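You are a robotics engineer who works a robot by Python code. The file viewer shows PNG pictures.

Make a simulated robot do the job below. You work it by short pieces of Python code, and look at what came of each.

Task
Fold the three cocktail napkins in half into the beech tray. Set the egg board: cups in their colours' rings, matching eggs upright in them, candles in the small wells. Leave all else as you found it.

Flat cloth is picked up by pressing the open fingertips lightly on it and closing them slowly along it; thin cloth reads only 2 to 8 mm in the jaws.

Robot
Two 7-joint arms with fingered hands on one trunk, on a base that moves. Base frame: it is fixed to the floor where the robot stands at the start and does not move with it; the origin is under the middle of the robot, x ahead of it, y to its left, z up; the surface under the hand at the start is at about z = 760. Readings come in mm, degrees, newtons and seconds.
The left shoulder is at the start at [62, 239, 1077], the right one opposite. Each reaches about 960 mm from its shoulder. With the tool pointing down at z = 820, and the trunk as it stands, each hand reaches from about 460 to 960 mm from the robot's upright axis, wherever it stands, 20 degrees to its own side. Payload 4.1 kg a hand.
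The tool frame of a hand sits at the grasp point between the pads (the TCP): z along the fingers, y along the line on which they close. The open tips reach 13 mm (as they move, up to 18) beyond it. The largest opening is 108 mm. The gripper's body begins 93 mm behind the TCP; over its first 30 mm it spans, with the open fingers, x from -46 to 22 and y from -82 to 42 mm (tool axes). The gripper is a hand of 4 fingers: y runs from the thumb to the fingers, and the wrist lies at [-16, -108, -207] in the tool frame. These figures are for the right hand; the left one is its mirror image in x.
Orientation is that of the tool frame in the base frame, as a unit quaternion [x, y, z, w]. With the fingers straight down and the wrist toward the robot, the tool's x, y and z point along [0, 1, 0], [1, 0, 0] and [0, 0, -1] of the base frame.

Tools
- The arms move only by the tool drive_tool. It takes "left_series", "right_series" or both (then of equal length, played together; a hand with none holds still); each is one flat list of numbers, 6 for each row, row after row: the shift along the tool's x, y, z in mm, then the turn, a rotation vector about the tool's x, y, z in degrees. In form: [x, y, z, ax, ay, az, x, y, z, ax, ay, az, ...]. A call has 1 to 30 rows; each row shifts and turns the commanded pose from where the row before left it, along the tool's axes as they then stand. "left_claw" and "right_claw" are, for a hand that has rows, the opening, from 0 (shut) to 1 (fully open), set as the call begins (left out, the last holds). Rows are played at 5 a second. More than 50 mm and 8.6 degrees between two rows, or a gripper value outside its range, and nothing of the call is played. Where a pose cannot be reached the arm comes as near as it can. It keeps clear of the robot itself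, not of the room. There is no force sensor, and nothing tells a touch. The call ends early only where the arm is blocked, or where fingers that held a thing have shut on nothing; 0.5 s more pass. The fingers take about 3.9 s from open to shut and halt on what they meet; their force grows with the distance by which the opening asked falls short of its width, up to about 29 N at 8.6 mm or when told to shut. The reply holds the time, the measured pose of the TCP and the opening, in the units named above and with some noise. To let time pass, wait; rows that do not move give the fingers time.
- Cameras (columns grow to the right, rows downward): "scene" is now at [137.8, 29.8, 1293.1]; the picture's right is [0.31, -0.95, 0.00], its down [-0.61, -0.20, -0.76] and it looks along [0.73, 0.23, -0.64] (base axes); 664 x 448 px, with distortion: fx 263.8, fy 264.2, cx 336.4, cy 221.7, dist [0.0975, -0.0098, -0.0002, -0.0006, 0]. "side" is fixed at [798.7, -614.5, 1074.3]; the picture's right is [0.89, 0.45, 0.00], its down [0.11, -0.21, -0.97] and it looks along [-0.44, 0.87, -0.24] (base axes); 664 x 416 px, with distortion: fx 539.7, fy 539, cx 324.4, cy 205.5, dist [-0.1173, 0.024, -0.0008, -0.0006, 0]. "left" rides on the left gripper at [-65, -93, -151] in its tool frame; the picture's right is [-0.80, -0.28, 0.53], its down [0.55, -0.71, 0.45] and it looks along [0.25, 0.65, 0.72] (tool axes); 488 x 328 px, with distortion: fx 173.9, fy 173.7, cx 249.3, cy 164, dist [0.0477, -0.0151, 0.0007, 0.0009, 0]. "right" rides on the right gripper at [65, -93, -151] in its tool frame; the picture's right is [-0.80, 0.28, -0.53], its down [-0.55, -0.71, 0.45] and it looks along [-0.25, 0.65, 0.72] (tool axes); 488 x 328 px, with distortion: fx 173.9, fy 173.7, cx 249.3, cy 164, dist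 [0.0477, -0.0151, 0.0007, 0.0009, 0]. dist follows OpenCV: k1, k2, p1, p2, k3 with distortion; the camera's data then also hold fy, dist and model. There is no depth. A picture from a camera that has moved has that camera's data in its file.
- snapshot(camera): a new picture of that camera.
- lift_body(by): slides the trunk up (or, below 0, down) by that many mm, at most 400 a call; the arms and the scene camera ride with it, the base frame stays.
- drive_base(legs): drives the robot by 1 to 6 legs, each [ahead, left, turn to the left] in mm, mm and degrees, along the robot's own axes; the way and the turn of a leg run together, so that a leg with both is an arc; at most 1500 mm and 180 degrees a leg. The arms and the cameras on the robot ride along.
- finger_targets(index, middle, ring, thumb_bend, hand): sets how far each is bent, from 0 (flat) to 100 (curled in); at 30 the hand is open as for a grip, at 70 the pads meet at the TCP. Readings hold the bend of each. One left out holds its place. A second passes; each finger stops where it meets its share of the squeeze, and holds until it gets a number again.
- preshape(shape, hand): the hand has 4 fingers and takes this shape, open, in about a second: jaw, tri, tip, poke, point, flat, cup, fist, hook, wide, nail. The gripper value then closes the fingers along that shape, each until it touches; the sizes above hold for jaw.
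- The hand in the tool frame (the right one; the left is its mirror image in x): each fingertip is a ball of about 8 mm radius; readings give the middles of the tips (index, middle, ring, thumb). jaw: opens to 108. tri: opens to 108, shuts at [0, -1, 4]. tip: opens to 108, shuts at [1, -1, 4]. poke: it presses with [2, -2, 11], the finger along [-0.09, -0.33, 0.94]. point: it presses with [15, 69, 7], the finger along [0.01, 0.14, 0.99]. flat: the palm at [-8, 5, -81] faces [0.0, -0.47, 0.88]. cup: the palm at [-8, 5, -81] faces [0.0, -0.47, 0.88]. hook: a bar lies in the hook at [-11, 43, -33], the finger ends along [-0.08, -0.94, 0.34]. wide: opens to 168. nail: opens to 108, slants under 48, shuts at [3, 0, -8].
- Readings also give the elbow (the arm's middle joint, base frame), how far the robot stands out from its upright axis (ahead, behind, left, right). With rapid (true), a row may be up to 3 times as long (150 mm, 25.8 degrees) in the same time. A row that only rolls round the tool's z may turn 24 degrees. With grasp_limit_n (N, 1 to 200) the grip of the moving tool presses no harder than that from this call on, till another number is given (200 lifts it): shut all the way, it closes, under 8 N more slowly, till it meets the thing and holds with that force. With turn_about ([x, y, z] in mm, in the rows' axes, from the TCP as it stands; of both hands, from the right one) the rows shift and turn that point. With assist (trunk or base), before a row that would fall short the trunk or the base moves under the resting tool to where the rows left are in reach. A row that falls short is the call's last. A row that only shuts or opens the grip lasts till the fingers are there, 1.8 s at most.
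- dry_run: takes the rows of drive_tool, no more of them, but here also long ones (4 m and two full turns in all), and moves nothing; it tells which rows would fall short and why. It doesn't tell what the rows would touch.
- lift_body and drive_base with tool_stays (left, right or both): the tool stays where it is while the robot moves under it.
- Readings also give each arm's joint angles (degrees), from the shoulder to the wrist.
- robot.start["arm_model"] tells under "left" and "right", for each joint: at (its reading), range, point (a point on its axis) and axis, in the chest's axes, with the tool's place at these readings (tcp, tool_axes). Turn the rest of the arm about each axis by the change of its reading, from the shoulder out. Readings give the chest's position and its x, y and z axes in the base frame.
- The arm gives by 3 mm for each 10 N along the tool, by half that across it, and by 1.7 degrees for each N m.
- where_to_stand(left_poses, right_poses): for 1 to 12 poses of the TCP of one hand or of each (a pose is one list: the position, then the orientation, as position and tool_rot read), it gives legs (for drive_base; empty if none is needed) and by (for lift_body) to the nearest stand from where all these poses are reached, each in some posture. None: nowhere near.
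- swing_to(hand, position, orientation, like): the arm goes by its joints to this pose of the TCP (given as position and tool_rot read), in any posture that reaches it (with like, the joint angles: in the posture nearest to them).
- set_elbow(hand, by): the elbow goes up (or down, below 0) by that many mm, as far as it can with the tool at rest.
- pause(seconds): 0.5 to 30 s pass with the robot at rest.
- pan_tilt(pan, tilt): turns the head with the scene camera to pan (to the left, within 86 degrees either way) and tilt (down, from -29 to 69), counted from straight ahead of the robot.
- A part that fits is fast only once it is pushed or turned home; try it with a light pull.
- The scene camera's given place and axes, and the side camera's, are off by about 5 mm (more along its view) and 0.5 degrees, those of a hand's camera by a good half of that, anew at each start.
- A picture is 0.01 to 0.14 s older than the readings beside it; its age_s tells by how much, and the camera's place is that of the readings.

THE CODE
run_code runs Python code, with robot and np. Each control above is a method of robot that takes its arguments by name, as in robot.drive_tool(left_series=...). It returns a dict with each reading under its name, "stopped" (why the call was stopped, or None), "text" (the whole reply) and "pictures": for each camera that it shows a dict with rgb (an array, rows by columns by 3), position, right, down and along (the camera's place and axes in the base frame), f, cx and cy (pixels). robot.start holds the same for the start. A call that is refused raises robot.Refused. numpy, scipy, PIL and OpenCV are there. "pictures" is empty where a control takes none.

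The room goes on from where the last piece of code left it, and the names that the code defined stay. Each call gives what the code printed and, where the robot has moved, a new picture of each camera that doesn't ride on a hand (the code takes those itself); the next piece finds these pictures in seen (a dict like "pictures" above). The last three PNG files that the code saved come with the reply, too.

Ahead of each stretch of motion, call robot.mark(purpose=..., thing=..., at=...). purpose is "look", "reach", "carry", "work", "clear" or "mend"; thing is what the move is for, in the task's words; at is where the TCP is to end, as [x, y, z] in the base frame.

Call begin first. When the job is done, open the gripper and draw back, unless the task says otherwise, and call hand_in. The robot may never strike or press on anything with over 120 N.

Request:
begin()

```text
The code runs in /workdir/runs/start0.
time: 0.0
left_position: [423.5, 525.2, 937.2]
left_tool_rot: [0.707, 0.707, -0.001, -0.001]
left_gripper_width: 107.6
left_shape: jaw
left_bend: [30.0, 30.0, 30.0, 30.0]
left_fingertips: [[-8.8, 60.8, 4.1], [10.2, 61.0, 4.1], [27.8, 62.2, 0.6], [7.0, -60.5, 2.4]]
left_joint angles: [-23.0, 74.5, 41.2, 134.9, 75.3, -80.0, 28.9]
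left_elbow: [10.0, 612.0, 1001.0]
right_position: [672.1, 88.3, 974.1]
right_tool_rot: [0.708, 0.706, -0.001, 0.001]
right_gripper_width: 108.0
right_shape: jaw
right_bend: [30.0, 30.0, 30.0, 30.0]
right_fingertips: [[9.3, 61.8, 4.7], [-10.3, 61.6, 3.4], [-28.0, 62.7, 0.9], [-6.8, -60.7, 2.5]]
right_joint angles: [93.8, 25.8, -61.7, 76.9, -121.4, 89.0, -112.8]
right_elbow: [473.0, -249.0, 1145.0]
trunk travel left (down, up): [-582.0, 358.0]
robot x, y, heading: [-1.4, 0.4, 0.4]
stands out: [750.0, 290.0, 690.0, 320.0]
chest position: [3.5, 2.4, 1075.3]
chest axes: [[1.0, 0.0, -0.0033], [0.0, 1.0, -0.0023], [0.0033, 0.0023, 1.0]]
head pan, tilt: [17.8, 39.9]
at 0 s; pictures: scene, side
```

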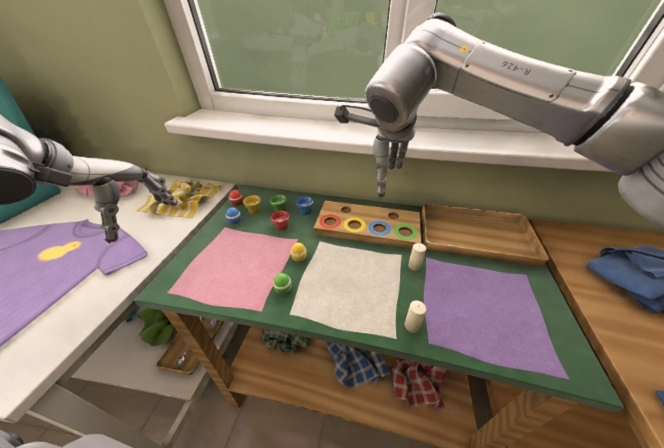

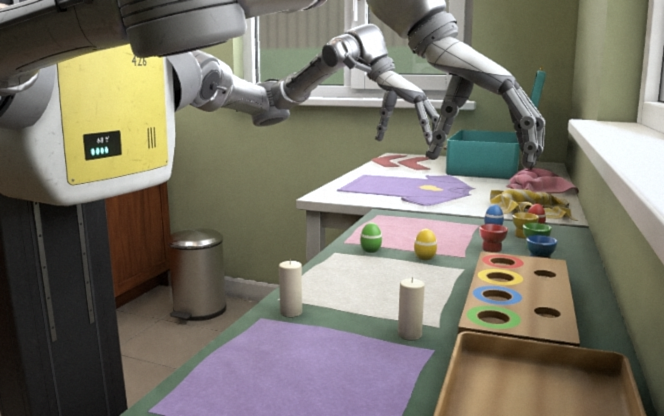

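```python
import cv2, json
from PIL import Image
print(robot.start.keys())
for k,v in robot.start['pictures'].items():
    print(k,{a:b for a,b in v.items() if a!='rgb'})
print(robot.start['arm_model'])
print(robot.start['text'])
def up(pic, box, s, name):
    im=Image.fromarray(pic['rgb']).crop(box)
    im=im.resize((int(im.width*s),int(im.height*s)),Image.LANCZOS); im.save(name)
P0=robot.start['pictures']
up(P0['scene'],(200,170,460,340),5,'a.png')
up(P0['side'],(260,180,664,416),3.5,'b.png')
up(P0['scene'],(100,150,664,448),2.5,'c.png')
```

```text
dict_keys(['stopped', 'text', 'time', 'left_position', 'left_tool_rot', 'left_gripper_width', 'left_shape', 'left_bend', 'left_fingertips', 'left_joint angles', 'left_elbow', 'right_position', 'right_tool_rot', 'right_gripper_width', 'right_shape', 'right_bend', 'right_fingertips', 'right_joint angles', 'right_elbow', 'trunk travel left (down, up)', 'robot x, y, heading', 'stands out', 'chest position', 'chest axes', 'head pan, tilt', 'pictures', 'arm_model'])
scene {'position': array([ 137.8,   29.8, 1293.1]), 'right': array([ 0.3065, -0.9519,  0.0011]), 'down': array([-0.6136, -0.1985, -0.7643]), 'along': array([ 0.7277,  0.2335, -0.6449]), 'f': 263.8, 'cx': 336.4, 'cy': 221.7, 'fy': 264.2, 'dist': array([ 0.0975, -0.0098, -0.0002, -0.0006,  0.    ]), 'model': 'radial', 'age_s': 0.031}
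right {'position': array([ 578.4,  154.2, 1125.4]), 'right': array([ 0.2823, -0.7979,  0.5326]), 'down': array([-0.7073, -0.5483, -0.4463]), 'along': array([ 0.6481, -0.2507, -0.7191]), 'f': 173.9, 'cx': 249.3, 'cy': 164.0, 'fy': 173.7, 'dist': array([ 0.0477, -0.0151,  0.0007,  0.0009,  0.    ]), 'model': 'radial', 'age_s': 0.044}
left {'position': array([ 330.4,  460.3, 1088.1]), 'right': array([-0.285 , -0.7978, -0.5314]), 'down': array([-0.7068,  0.5494, -0.4457]), 'along': array([ 0.6475,  0.2484, -0.7205]), 'f': 173.9, 'cx': 249.3, 'cy': 164.0, 'fy': 173.7, 'dist': array([ 0.0477, -0.0151,  0.0007,  0.0009,  0.    ]), 'model': 'radial', 'age_s': 0.03}
side {'position': array([ 798.7, -614.5, 1074.3]), 'right': array([0.894 , 0.4481, 0.    ]), 'down': array([ 0.1056, -0.2106, -0.9718]), 'along': array([-0.4355,  0.8688, -0.2356]), 'f': 539.7, 'cx': 324.4, 'cy': 205.5, 'fy': 539.0, 'dist': array([-0.1173,  0.024 , -0.0008, -0.0006,  0.    ]), 'model': 'radial', 'age_s': 0.013}
{'left': {'at': [-22.97, 74.54, 41.16, 134.88, 75.27, -80.01, 28.9], 'range': [[-66.0, 170.0], [-23.0, 147.0], [-147.0, 147.0], [2.0, 144.0], [-164.0, 164.0], [-115.0, 115.0], [-172.0, 172.0]], 'point': [[66.5, 163.2, 0.9], [58.0, 236.3, 2.7], [33.9, 345.6, -23.1], [6.3, 609.4, -73.3], [105.5, 586.4, -30.9], [308.2, 536.3, 74.1], [341.5, 536.5, 30.3]], 'axis': [[0.001, -0.9547, -0.2977], [0.922, 0.1162, -0.3695], [0.2098, -0.9517, 0.2243], [0.3617, -0.1376, -0.9221], [-0.7917, 0.4769, -0.3817], [-0.3841, -0.8746, -0.2959], [-0.6051, -0.0036, 0.7962]], 'slides': [False, False, False, False, False, False, False], 'tcp': [417.3, 521.0, -132.5], 'tool_axes': [[-0.0007, 1.0, 0.004], [1.0, 0.0007, 0.0041], [0.0041, 0.004, -1.0]]}, 'right': {'at': [93.76, 25.75, -61.67, 76.93, -121.42, 89.04, -112.85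], 'range': [[-66.0, 170.0], [-23.0, 147.0], [-147.0, 147.0], [2.0, 144.0], [-164.0, 164.0], [-115.0, 115.0], [-172.0, 172.0]], 'point': [[66.5, -168.1, 0.1], [88.1, -234.9, 22.2], [201.4, -249.0, 34.7], [468.9, -251.4, 70.4], [532.2, -164.9, 96.0], [556.3, 67.2, 110.2], [589.6, 67.3, 66.5]], 'axis': [[-0.001, -0.956, 0.2934], [0.0686, -0.2927, -0.9537], [0.9864, -0.1234, 0.1089], [-0.1314, -0.1923, 0.9725], [0.3196, 0.9204, 0.2252], [-0.7323, 0.3908, -0.5577], [0.6066, 0.0021, -0.795]], 'slides': [False, False, False, False, False, False, False], 'tcp': [665.7, 83.9, -96.0], 'tool_axes': [[0.0009, 1.0, 0.0033], [1.0, -0.0009, 0.006], [0.006, 0.0033, -1.0]]}}
time: 0.0
left_position: [423.5, 525.2, 937.2]
left_tool_rot: [0.707, 0.707, -0.001, -0.001]
left_gripper_width: 107.6
left_shape: jaw
left_bend: [30.0, 30.0, 30.0, 30.0]
left_fingertips: [[-8.8, 60.8, 4.1], [10.2, 61.0, 4.1], [27.8, 62.2, 0.6], [7.0, -60.5, 2.4]]
left_joint angles: [-23.0, 74.5, 41.2, 134.9, 75.3, -80.0, 28.9]
left_elbow: [10.0, 612.0, 1001.0]
right_position: [672.1, 88.3, 974.1]
right_tool_rot: [0.708, 0.706, -0.001, 0.001]
right_gripper_width: 108.0
right_shape: jaw
right_bend: [30.0, 30.0, 30.0, 30.0]
right_fingertips: [[9.3, 61.8, 4.7], [-10.3, 61.6, 3.4], [-28.0, 62.7, 0.9], [-6.8, -60.7, 2.5]]
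right_joint angles: [93.8, 25.8, -61.7, 76.9, -121.4, 89.0, -112.8]
right_elbow: [473.0, -249.0, 1145.0]
trunk travel left (down, up): [-582.0, 358.0]
robot x, y, heading: [-1.4, 0.4, 0.4]
stands out: [750.0, 290.0, 690.0, 320.0]
chest position: [3.5, 2.4, 1075.3]
chest axes: [[1.0, 0.0, -0.0033], [0.0, 1.0, -0.0023], [0.0033, 0.0023, 1.0]]
head pan, tilt: [17.8, 39.9]
at 0 s; pictures: a.png, b.png, c.png
```

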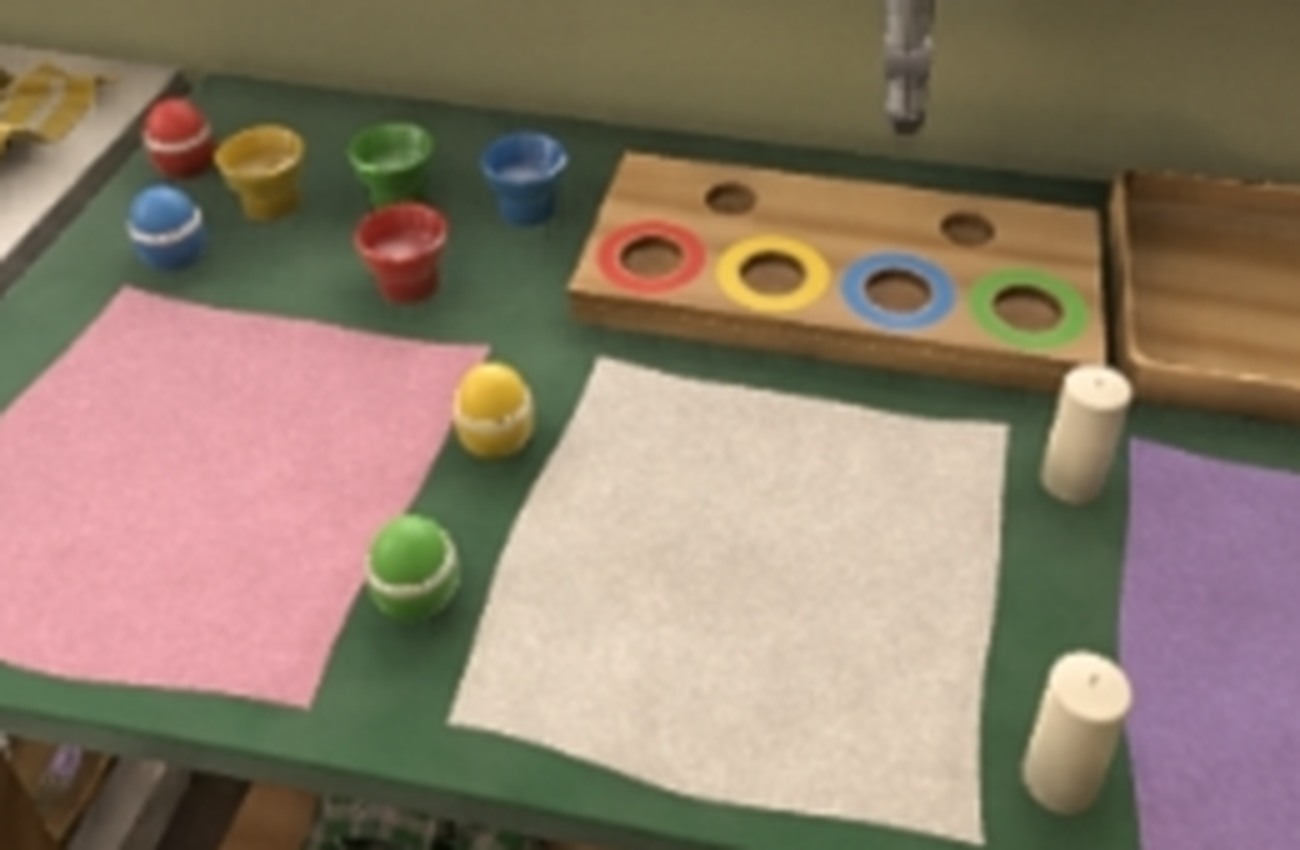

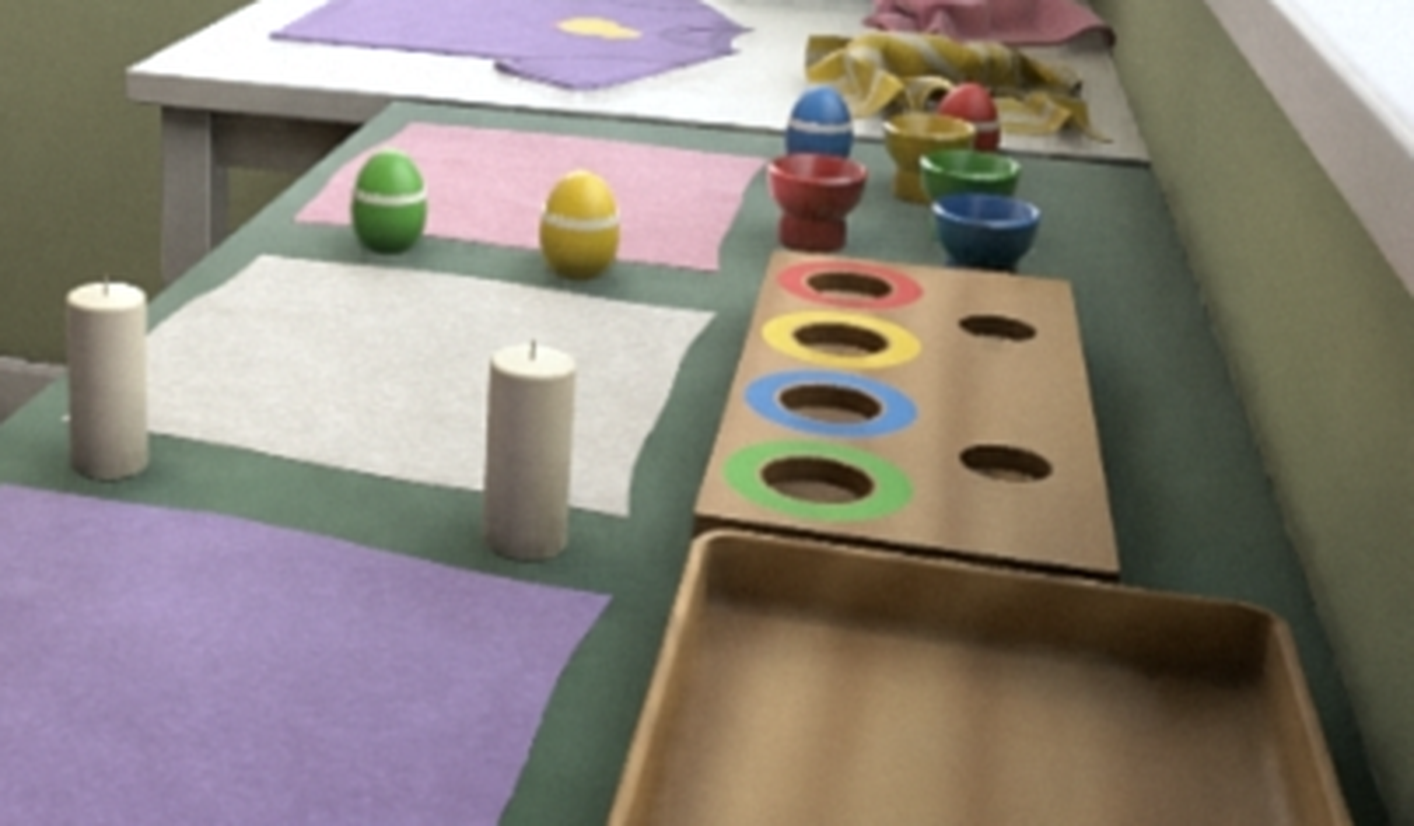

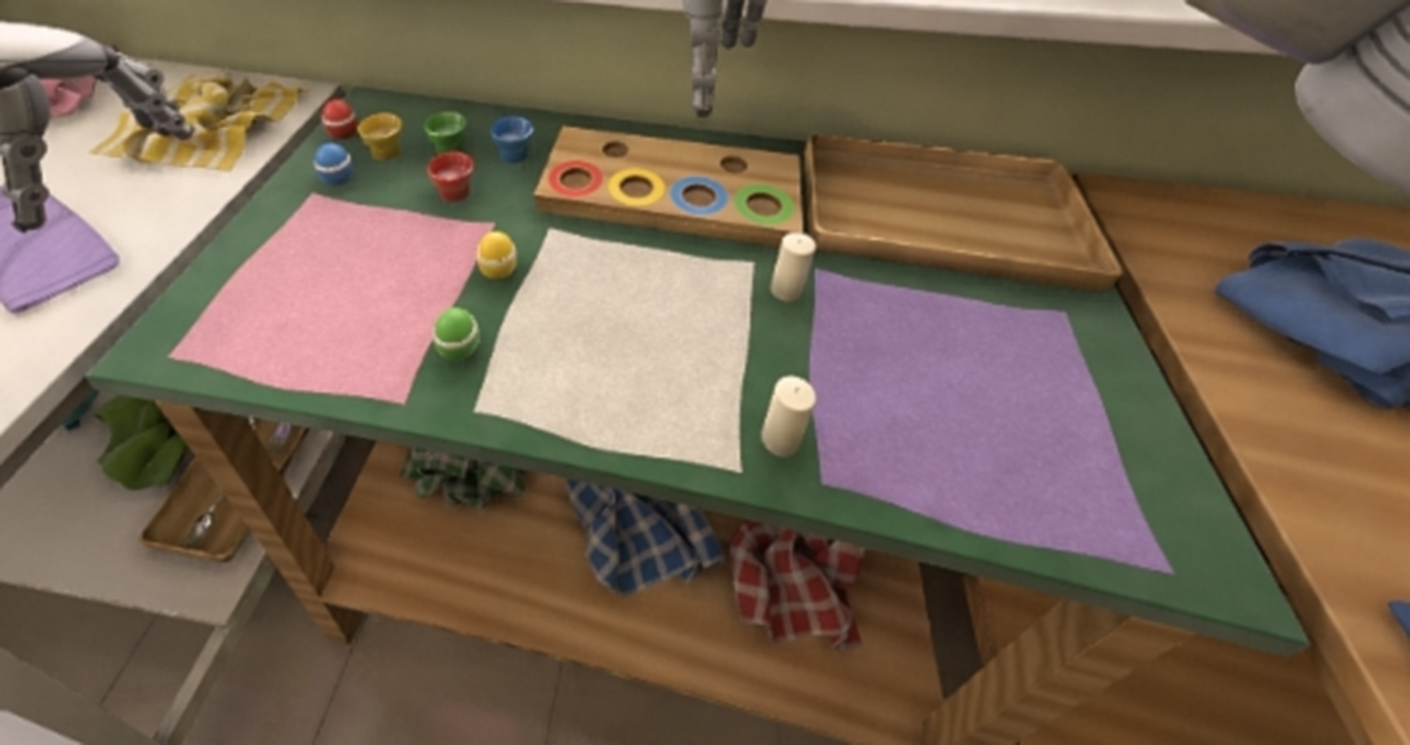

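```python
from scipy.spatial.transform import Rotation as Rot
def K_(p): return np.array([[p['f'],0,p['cx']],[0,p.get('fy',p['f']),p['cy']],[0,0,1.]])
def Rc(p): return np.array([p['right'],p['down'],p['along']],float)
def ray(p,uv):
    uv=np.array(uv,float).reshape(-1,1,2)
    n=cv2.undistortPointsIter(uv,K_(p),np.array(p['dist'],float),None,None,(3,100,1e-9)).reshape(-1,2)
    d=np.c_[n,np.ones(len(n))]@Rc(p)
    d/=np.linalg.norm(d,axis=1)[:,None]
    return d if len(d)>1 else d[0]
def onz(p,uv,z):
    d=np.atleast_2d(ray(p,uv)); o=np.array(p['position'],float)
    r=o+d*((z-o[2])/d[:,2])[:,None]
    return r if len(r)>1 else r[0]
def proj(p,X):
    X=np.atleast_2d(np.array(X,float)); c=(X-np.array(p['position']))@Rc(p).T
    uv,_=cv2.projectPoints(c,np.zeros(3),np.zeros(3),K_(p),np.array(p['dist'],float))
    uv=uv.reshape(-1,2)
    return uv if len(uv)>1 else uv[0]
def tri(obs):
    A=np.zeros((3,3));b=np.zeros(3)
    for p,uv in obs:
        d=ray(p,uv);M=np.eye(3)-np.outer(d,d);A+=M;b+=M@np.array(p['position'])
    X=np.linalg.solve(A,b)
    return X,[np.round(proj(p,X)-np.array(uv),1) for p,uv in obs]
def ortho(p,z,xr=(330,900),yr=(-450,560),s=1.4):
    ys=np.arange(yr[1],yr[0],-1/s);xs=np.arange(xr[1],xr[0],-1/s)
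    Y,X=np.meshgrid(ys,xs)
    P=np.c_[X.ravel(),Y.ravel(),np.full(X.size,z)]
    uv=proj(p,P).astype(np.float32)
    c=(P-np.array(p['position']))@Rc(p).T
    bad=(c[:,2]<=0)|(np.hypot(c[:,0],c[:,1])/np.maximum(c[:,2],1e-6)>1.9)
    uv[bad]=-100
    im=cv2.remap(p['rgb'],uv[:,0].reshape(X.shape),uv[:,1].reshape(X.shape),cv2.INTER_CUBIC)
    im=np.ascontiguousarray(im)
    return im
def grid(im,xr,yr,s,step=50):
    im=im.copy()
    for x in range(int(np.ceil(xr[0]/step))*step,int(xr[1])+1,step):
        r=int(round((xr[1]-x)*s)); ov=im.copy(); cv2.line(ov,(0,r),(im.shape[1],r),(255,255,255),1); im=cv2.addWeighted(ov,.3,im,.7,0); cv2.putText(im,str(x),(2,r-2),0,.4,(255,255,0),1)
    for y in range(int(np.ceil(yr[0]/step))*step,int(yr[1])+1,step):
        c=int(round((yr[1]-y)*s)); ov=im.copy(); cv2.line(ov,(c,0),(c,im.shape[0]),(255,255,255),1); im=cv2.addWeighted(ov,.3,im,.7,0); cv2.putText(im,str(y),(c+2,12),0,.4,(255,255,0),1)
    return im
def osave(p,z,name,xr=(330,900),yr=(-450,560),s=1.4,step=50):
    Image.fromarray(grid(ortho(p,z,xr,yr,s),xr,yr,s,step)).save(name)
up(P0['right'],(0,0,488,328),3,'a.png')
up(P0['left'],(0,0,488,328),3,'b.png')
osave(P0['scene'],760,'c.png')
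```

```text
at 0 s; pictures: a.png, b.png, c.png
```

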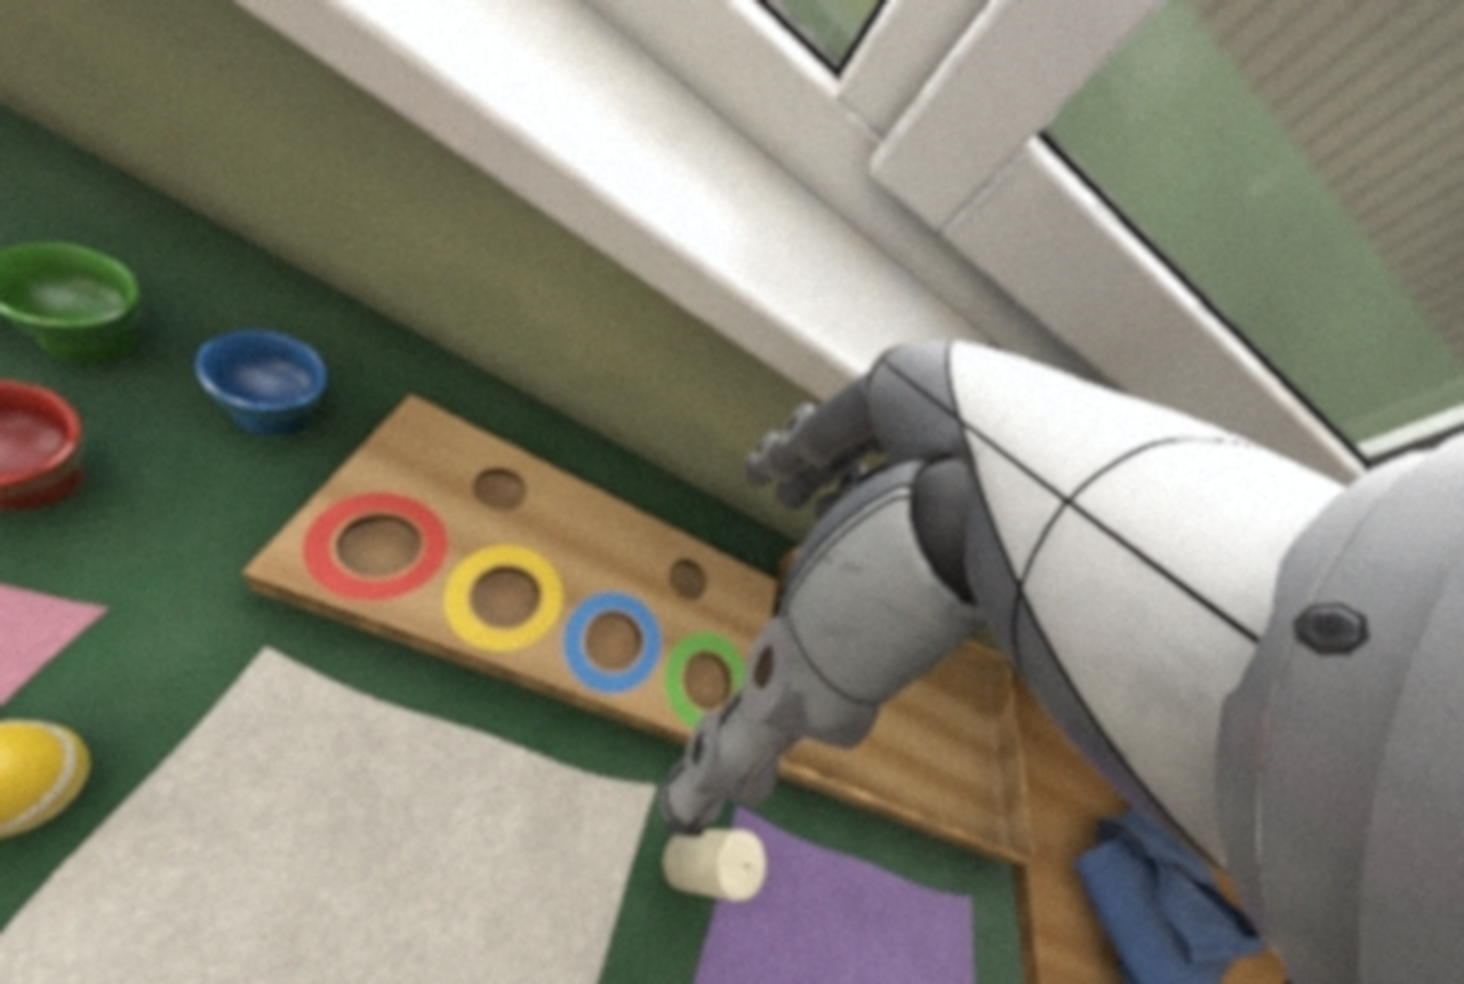

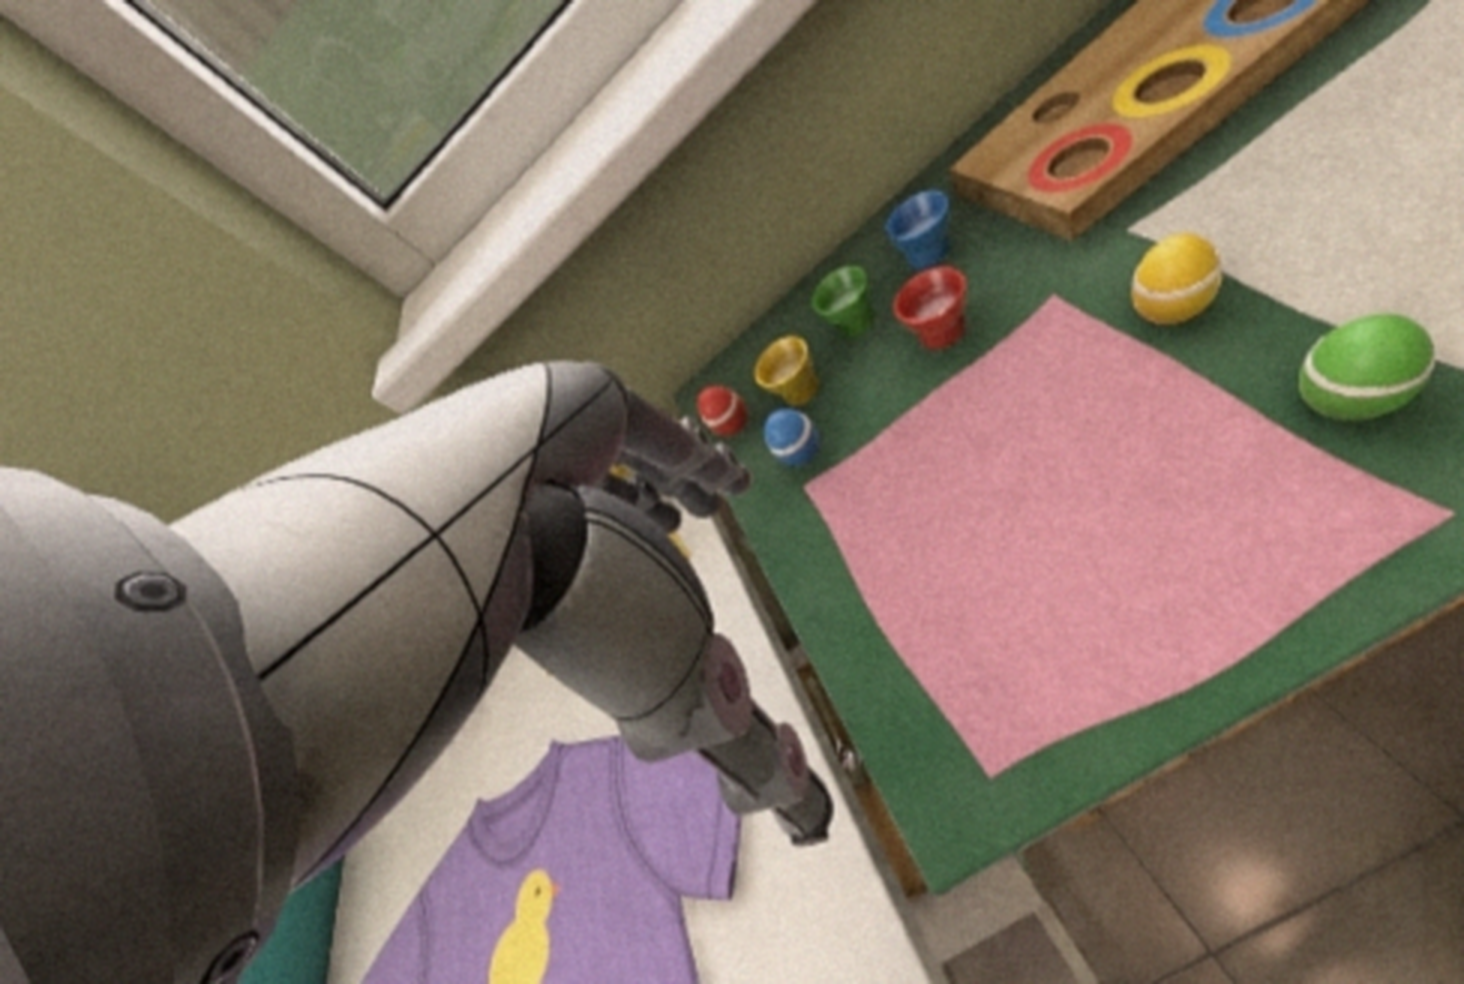

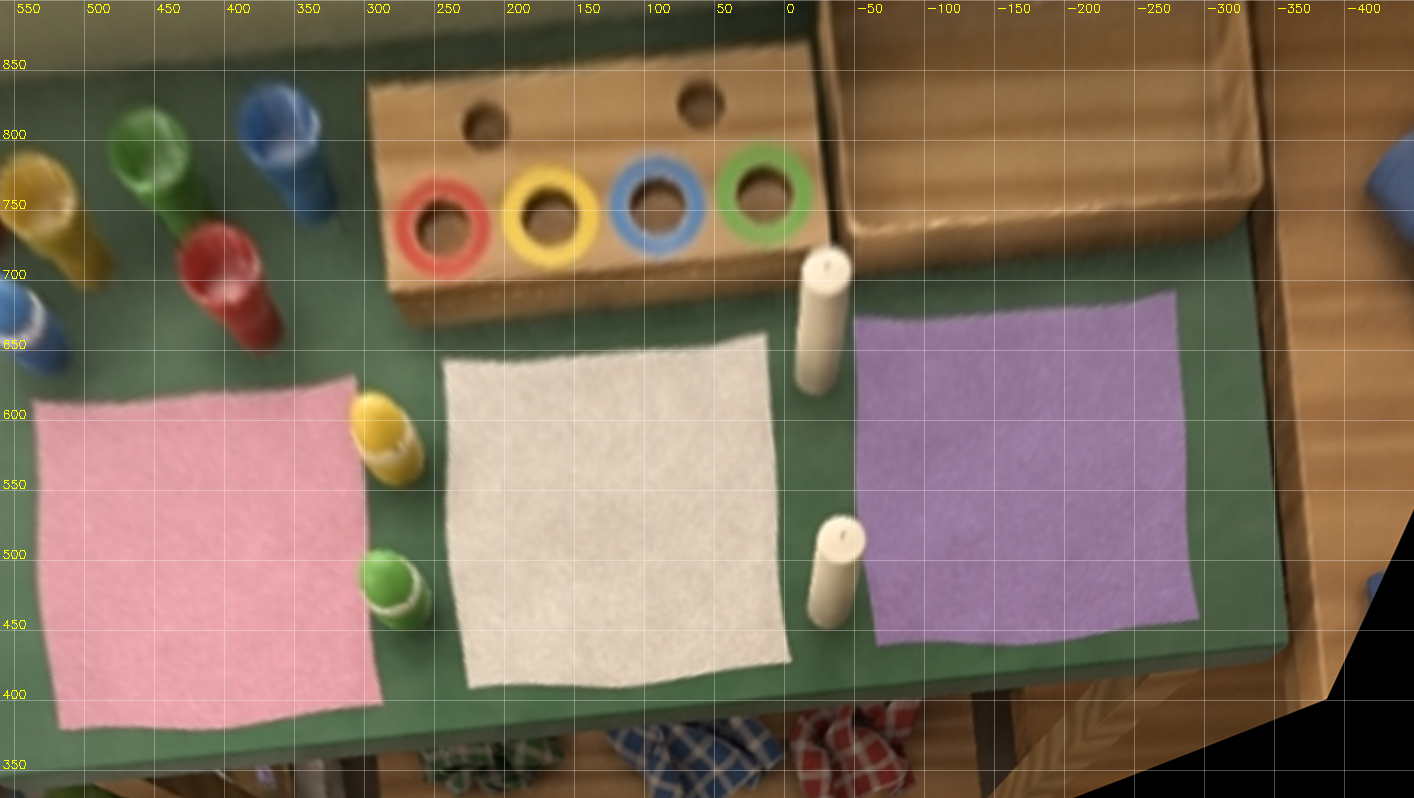

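```python
def snap(cam,n=1):
    ims=[];p=None;pos=[];Rs=[]
    for i in range(n):
        r=robot.snapshot(camera=cam); p=r['pictures'][cam]; ims.append(p['rgb'].astype(float)); pos.append(p['position']); Rs.append(Rc(p))
    p=dict(p); p['rgb']=np.clip(np.mean(ims,0)+.5,0,255).astype(np.uint8)
    p['position']=np.mean(pos,0); M=np.mean(Rs,0); U,_,Vt=np.linalg.svd(M); M=U@Vt
    p['right'],p['down'],p['along']=M
    p['cam']=cam; p['r']={k:v for k,v in r.items() if k not in('pictures',)}
    return p
import time
t=time.time()
V0={c:snap(c,6) for c in ['scene','side','left','right']}
print(time.time()-t)
print(V0['right']['r'])
for c in V0: print(c,V0[c]['position'],Rc(V0[c]))
def zoom(pic,box,s,name=None,marks=None,step=10):
    x0,y0,x1,y1=box
    M=np.array([[s,0,-x0*s],[0,s,-y0*s]],float)
    im=cv2.warpAffine(pic['rgb'],M,(int((x1-x0)*s),int((y1-y0)*s)),flags=cv2.INTER_CUBIC)
    if step:
        for x in range(int(np.ceil(x0/step))*step,int(x1),step):
            c=int((x-x0)*s); cv2.line(im,(c,0),(c,6),(255,255,0),1); 
            if (x//step)%2==0: cv2.putText(im,str(x),(c-10,18),0,.4,(255,255,0),1)
        for y in range(int(np.ceil(y0/step))*step,int(y1),step):
            c=int((y-y0)*s); cv2.line(im,(0,c),(6,c),(255,255,0),1); 
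            if (y//step)%2==0: cv2.putText(im,str(y),(8,c+4),0,.4,(255,255,0),1)
    if marks is not None:
        for u,v in np.atleast_2d(marks):
            if abs(u)<5000 and abs(v)<5000: cv2.circle(im,(int(round((u-x0)*s*16)),int(round((v-y0)*s*16))),20,(0,255,255),-1,cv2.LINE_AA,4)
    if name: Image.fromarray(im).save(name)
    return im
zoom(V0['scene'],(150,170,450,350),5,'a.png')
zoom(V0['scene'],(380,180,664,420),5,'b.png')
zoom(V0['side'],(260,180,664,416),4,'c.png');
```

```text
17.045044898986816
{'stopped': None, 'text': 'taken', 'taken': ''}
scene [ 137.8   29.8 1293.1] [[ 0.30648189 -0.95187581  0.0011364 ]
 [-0.6135988  -0.19847698 -0.76426658]
 [ 0.72771242  0.23353657 -0.64489945]]
side [ 798.7 -614.5 1074.3] [[ 8.93978800e-01  4.48109256e-01  1.44903336e-05]
 [ 1.05588566e-01 -2.10617959e-01 -9.71849335e-01]
 [-4.35491630e-01  8.68814232e-01 -2.35603204e-01]]
left [ 330.4  460.3 1088.1] [[-0.28504902 -0.79777422 -0.53132227]
 [-0.70676671  0.54938042 -0.44571513]
 [ 0.64747809  0.24847023 -0.72044061]]
right [ 578.4  154.2 1125.4] [[ 0.28234197 -0.79786743  0.53262612]
 [-0.70728235 -0.54822914 -0.44631435]
 [ 0.64810084 -0.25070378 -0.71910564]]
at 0 s; pictures: a.png, b.png, c.png
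```

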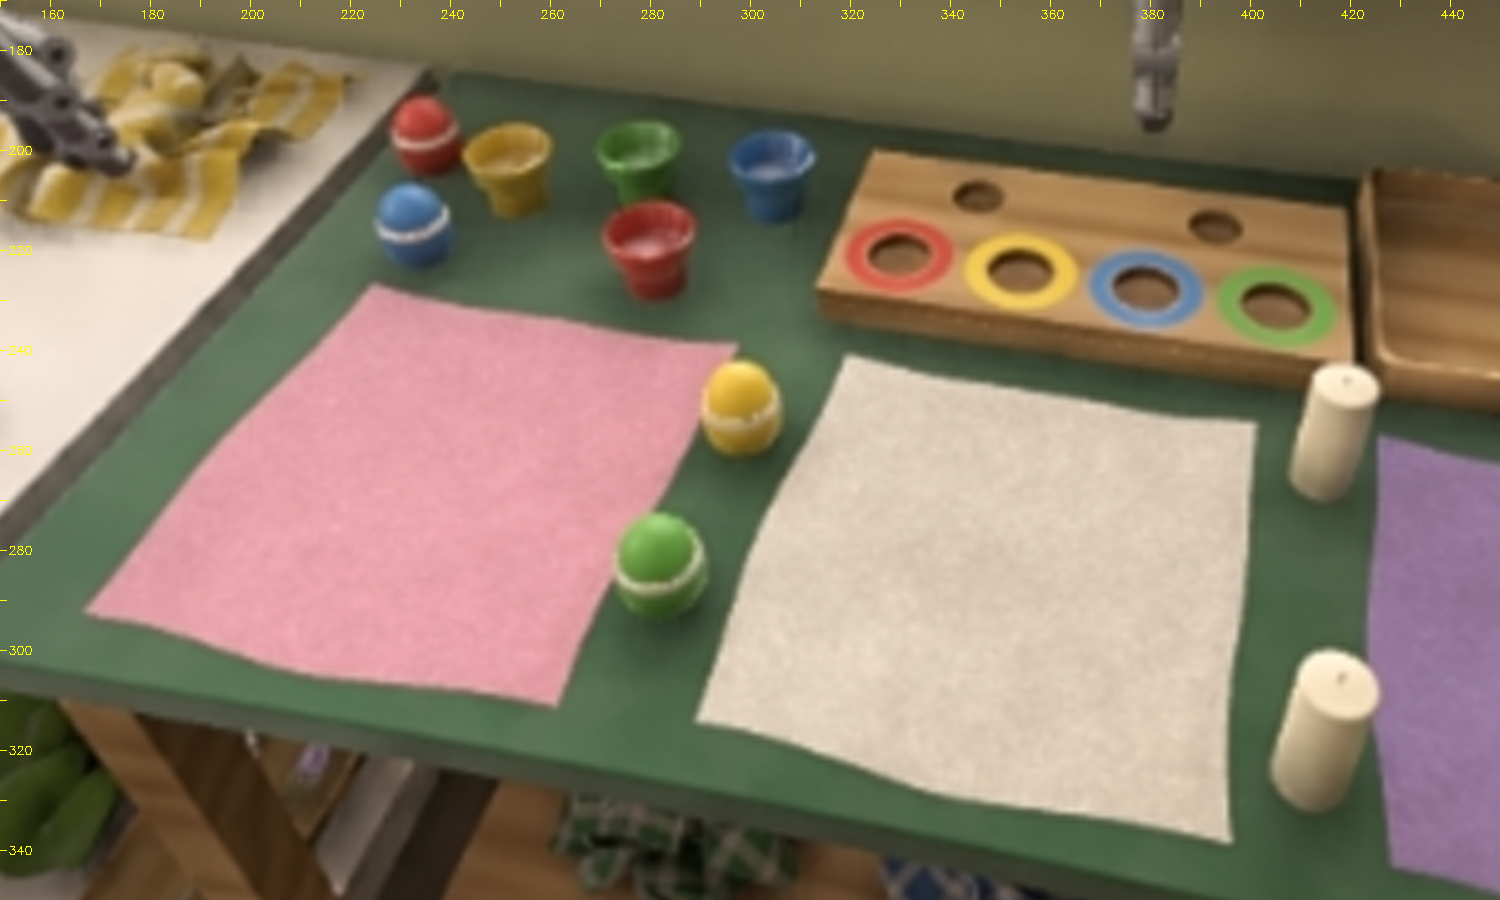

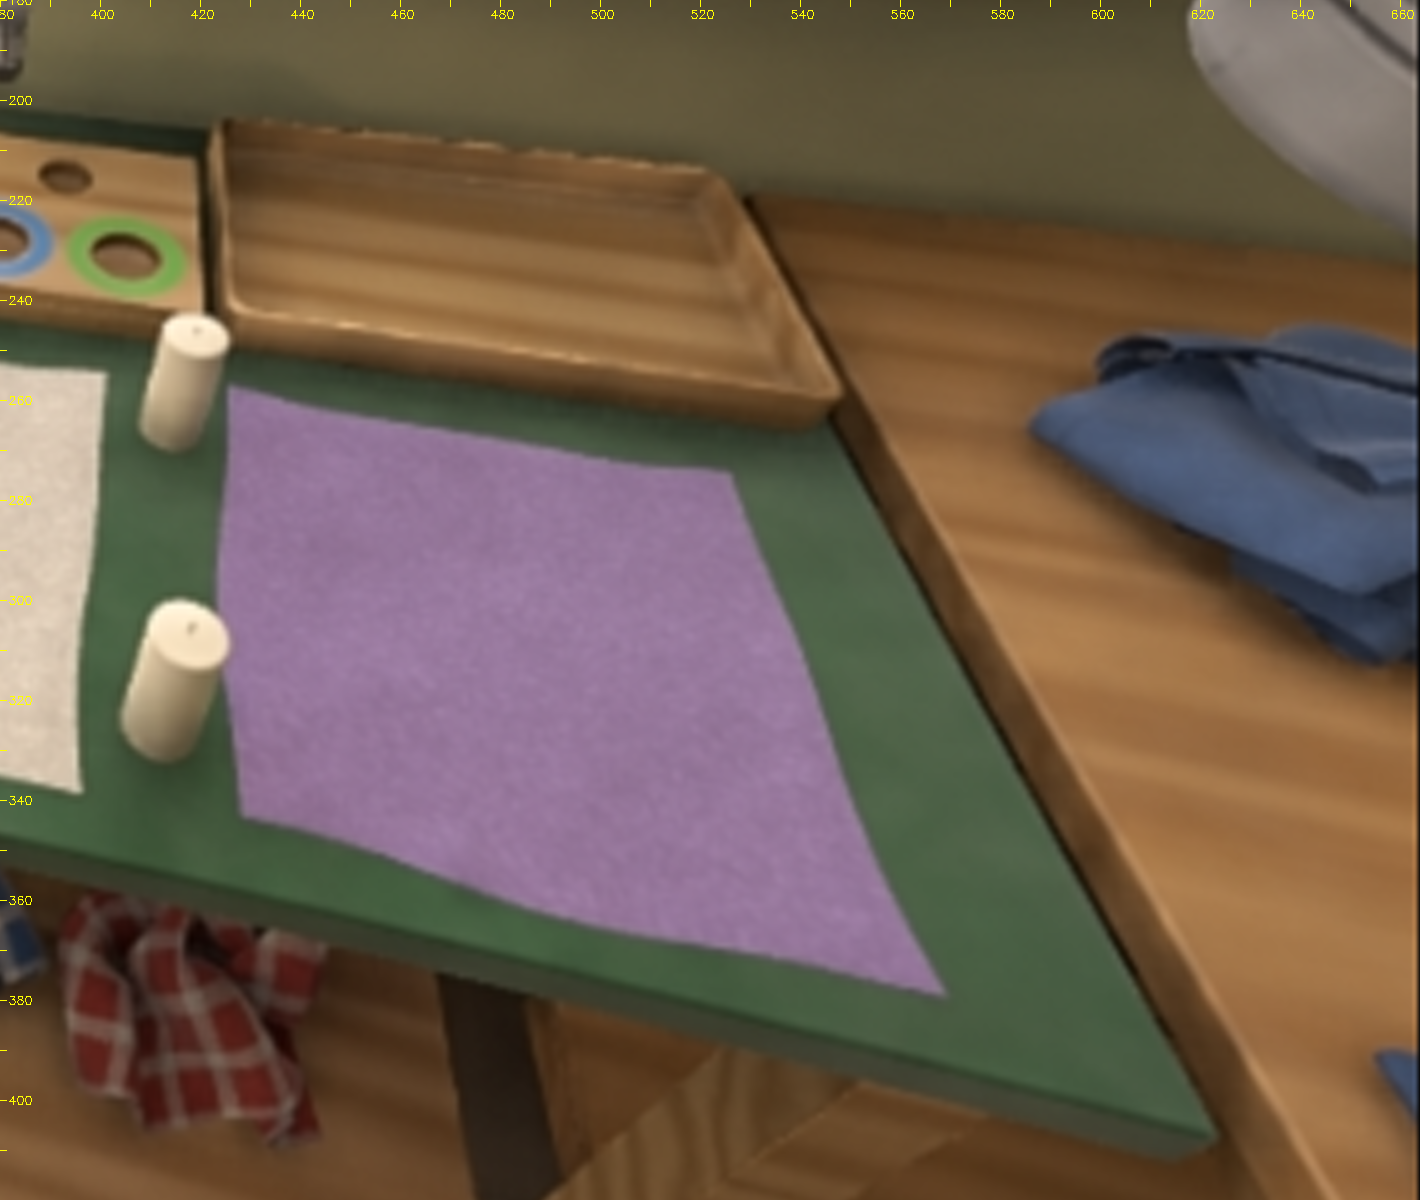

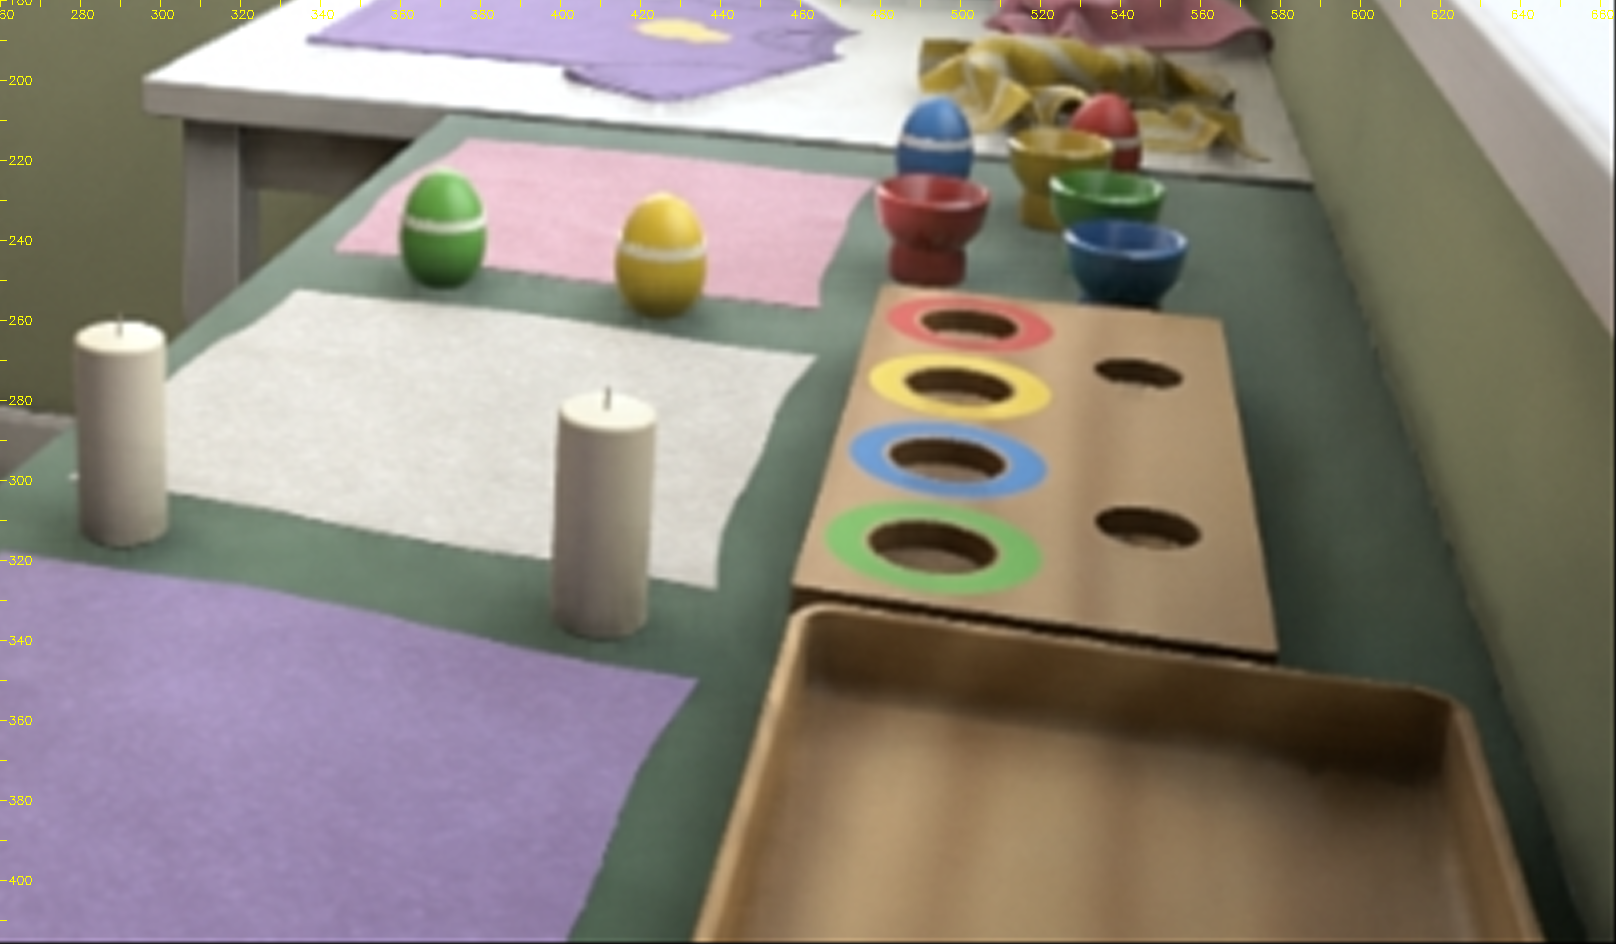

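```python
zoom(V0['right'],(0,70,360,328),4,'a.png')
zoom(V0['left'],(210,0,488,310),4,'b.png')
zoom(V0['side'],(0,0,664,416),2,'c.png',step=20);
```

```text
at 0 s; pictures: a.png, b.png, c.png
```

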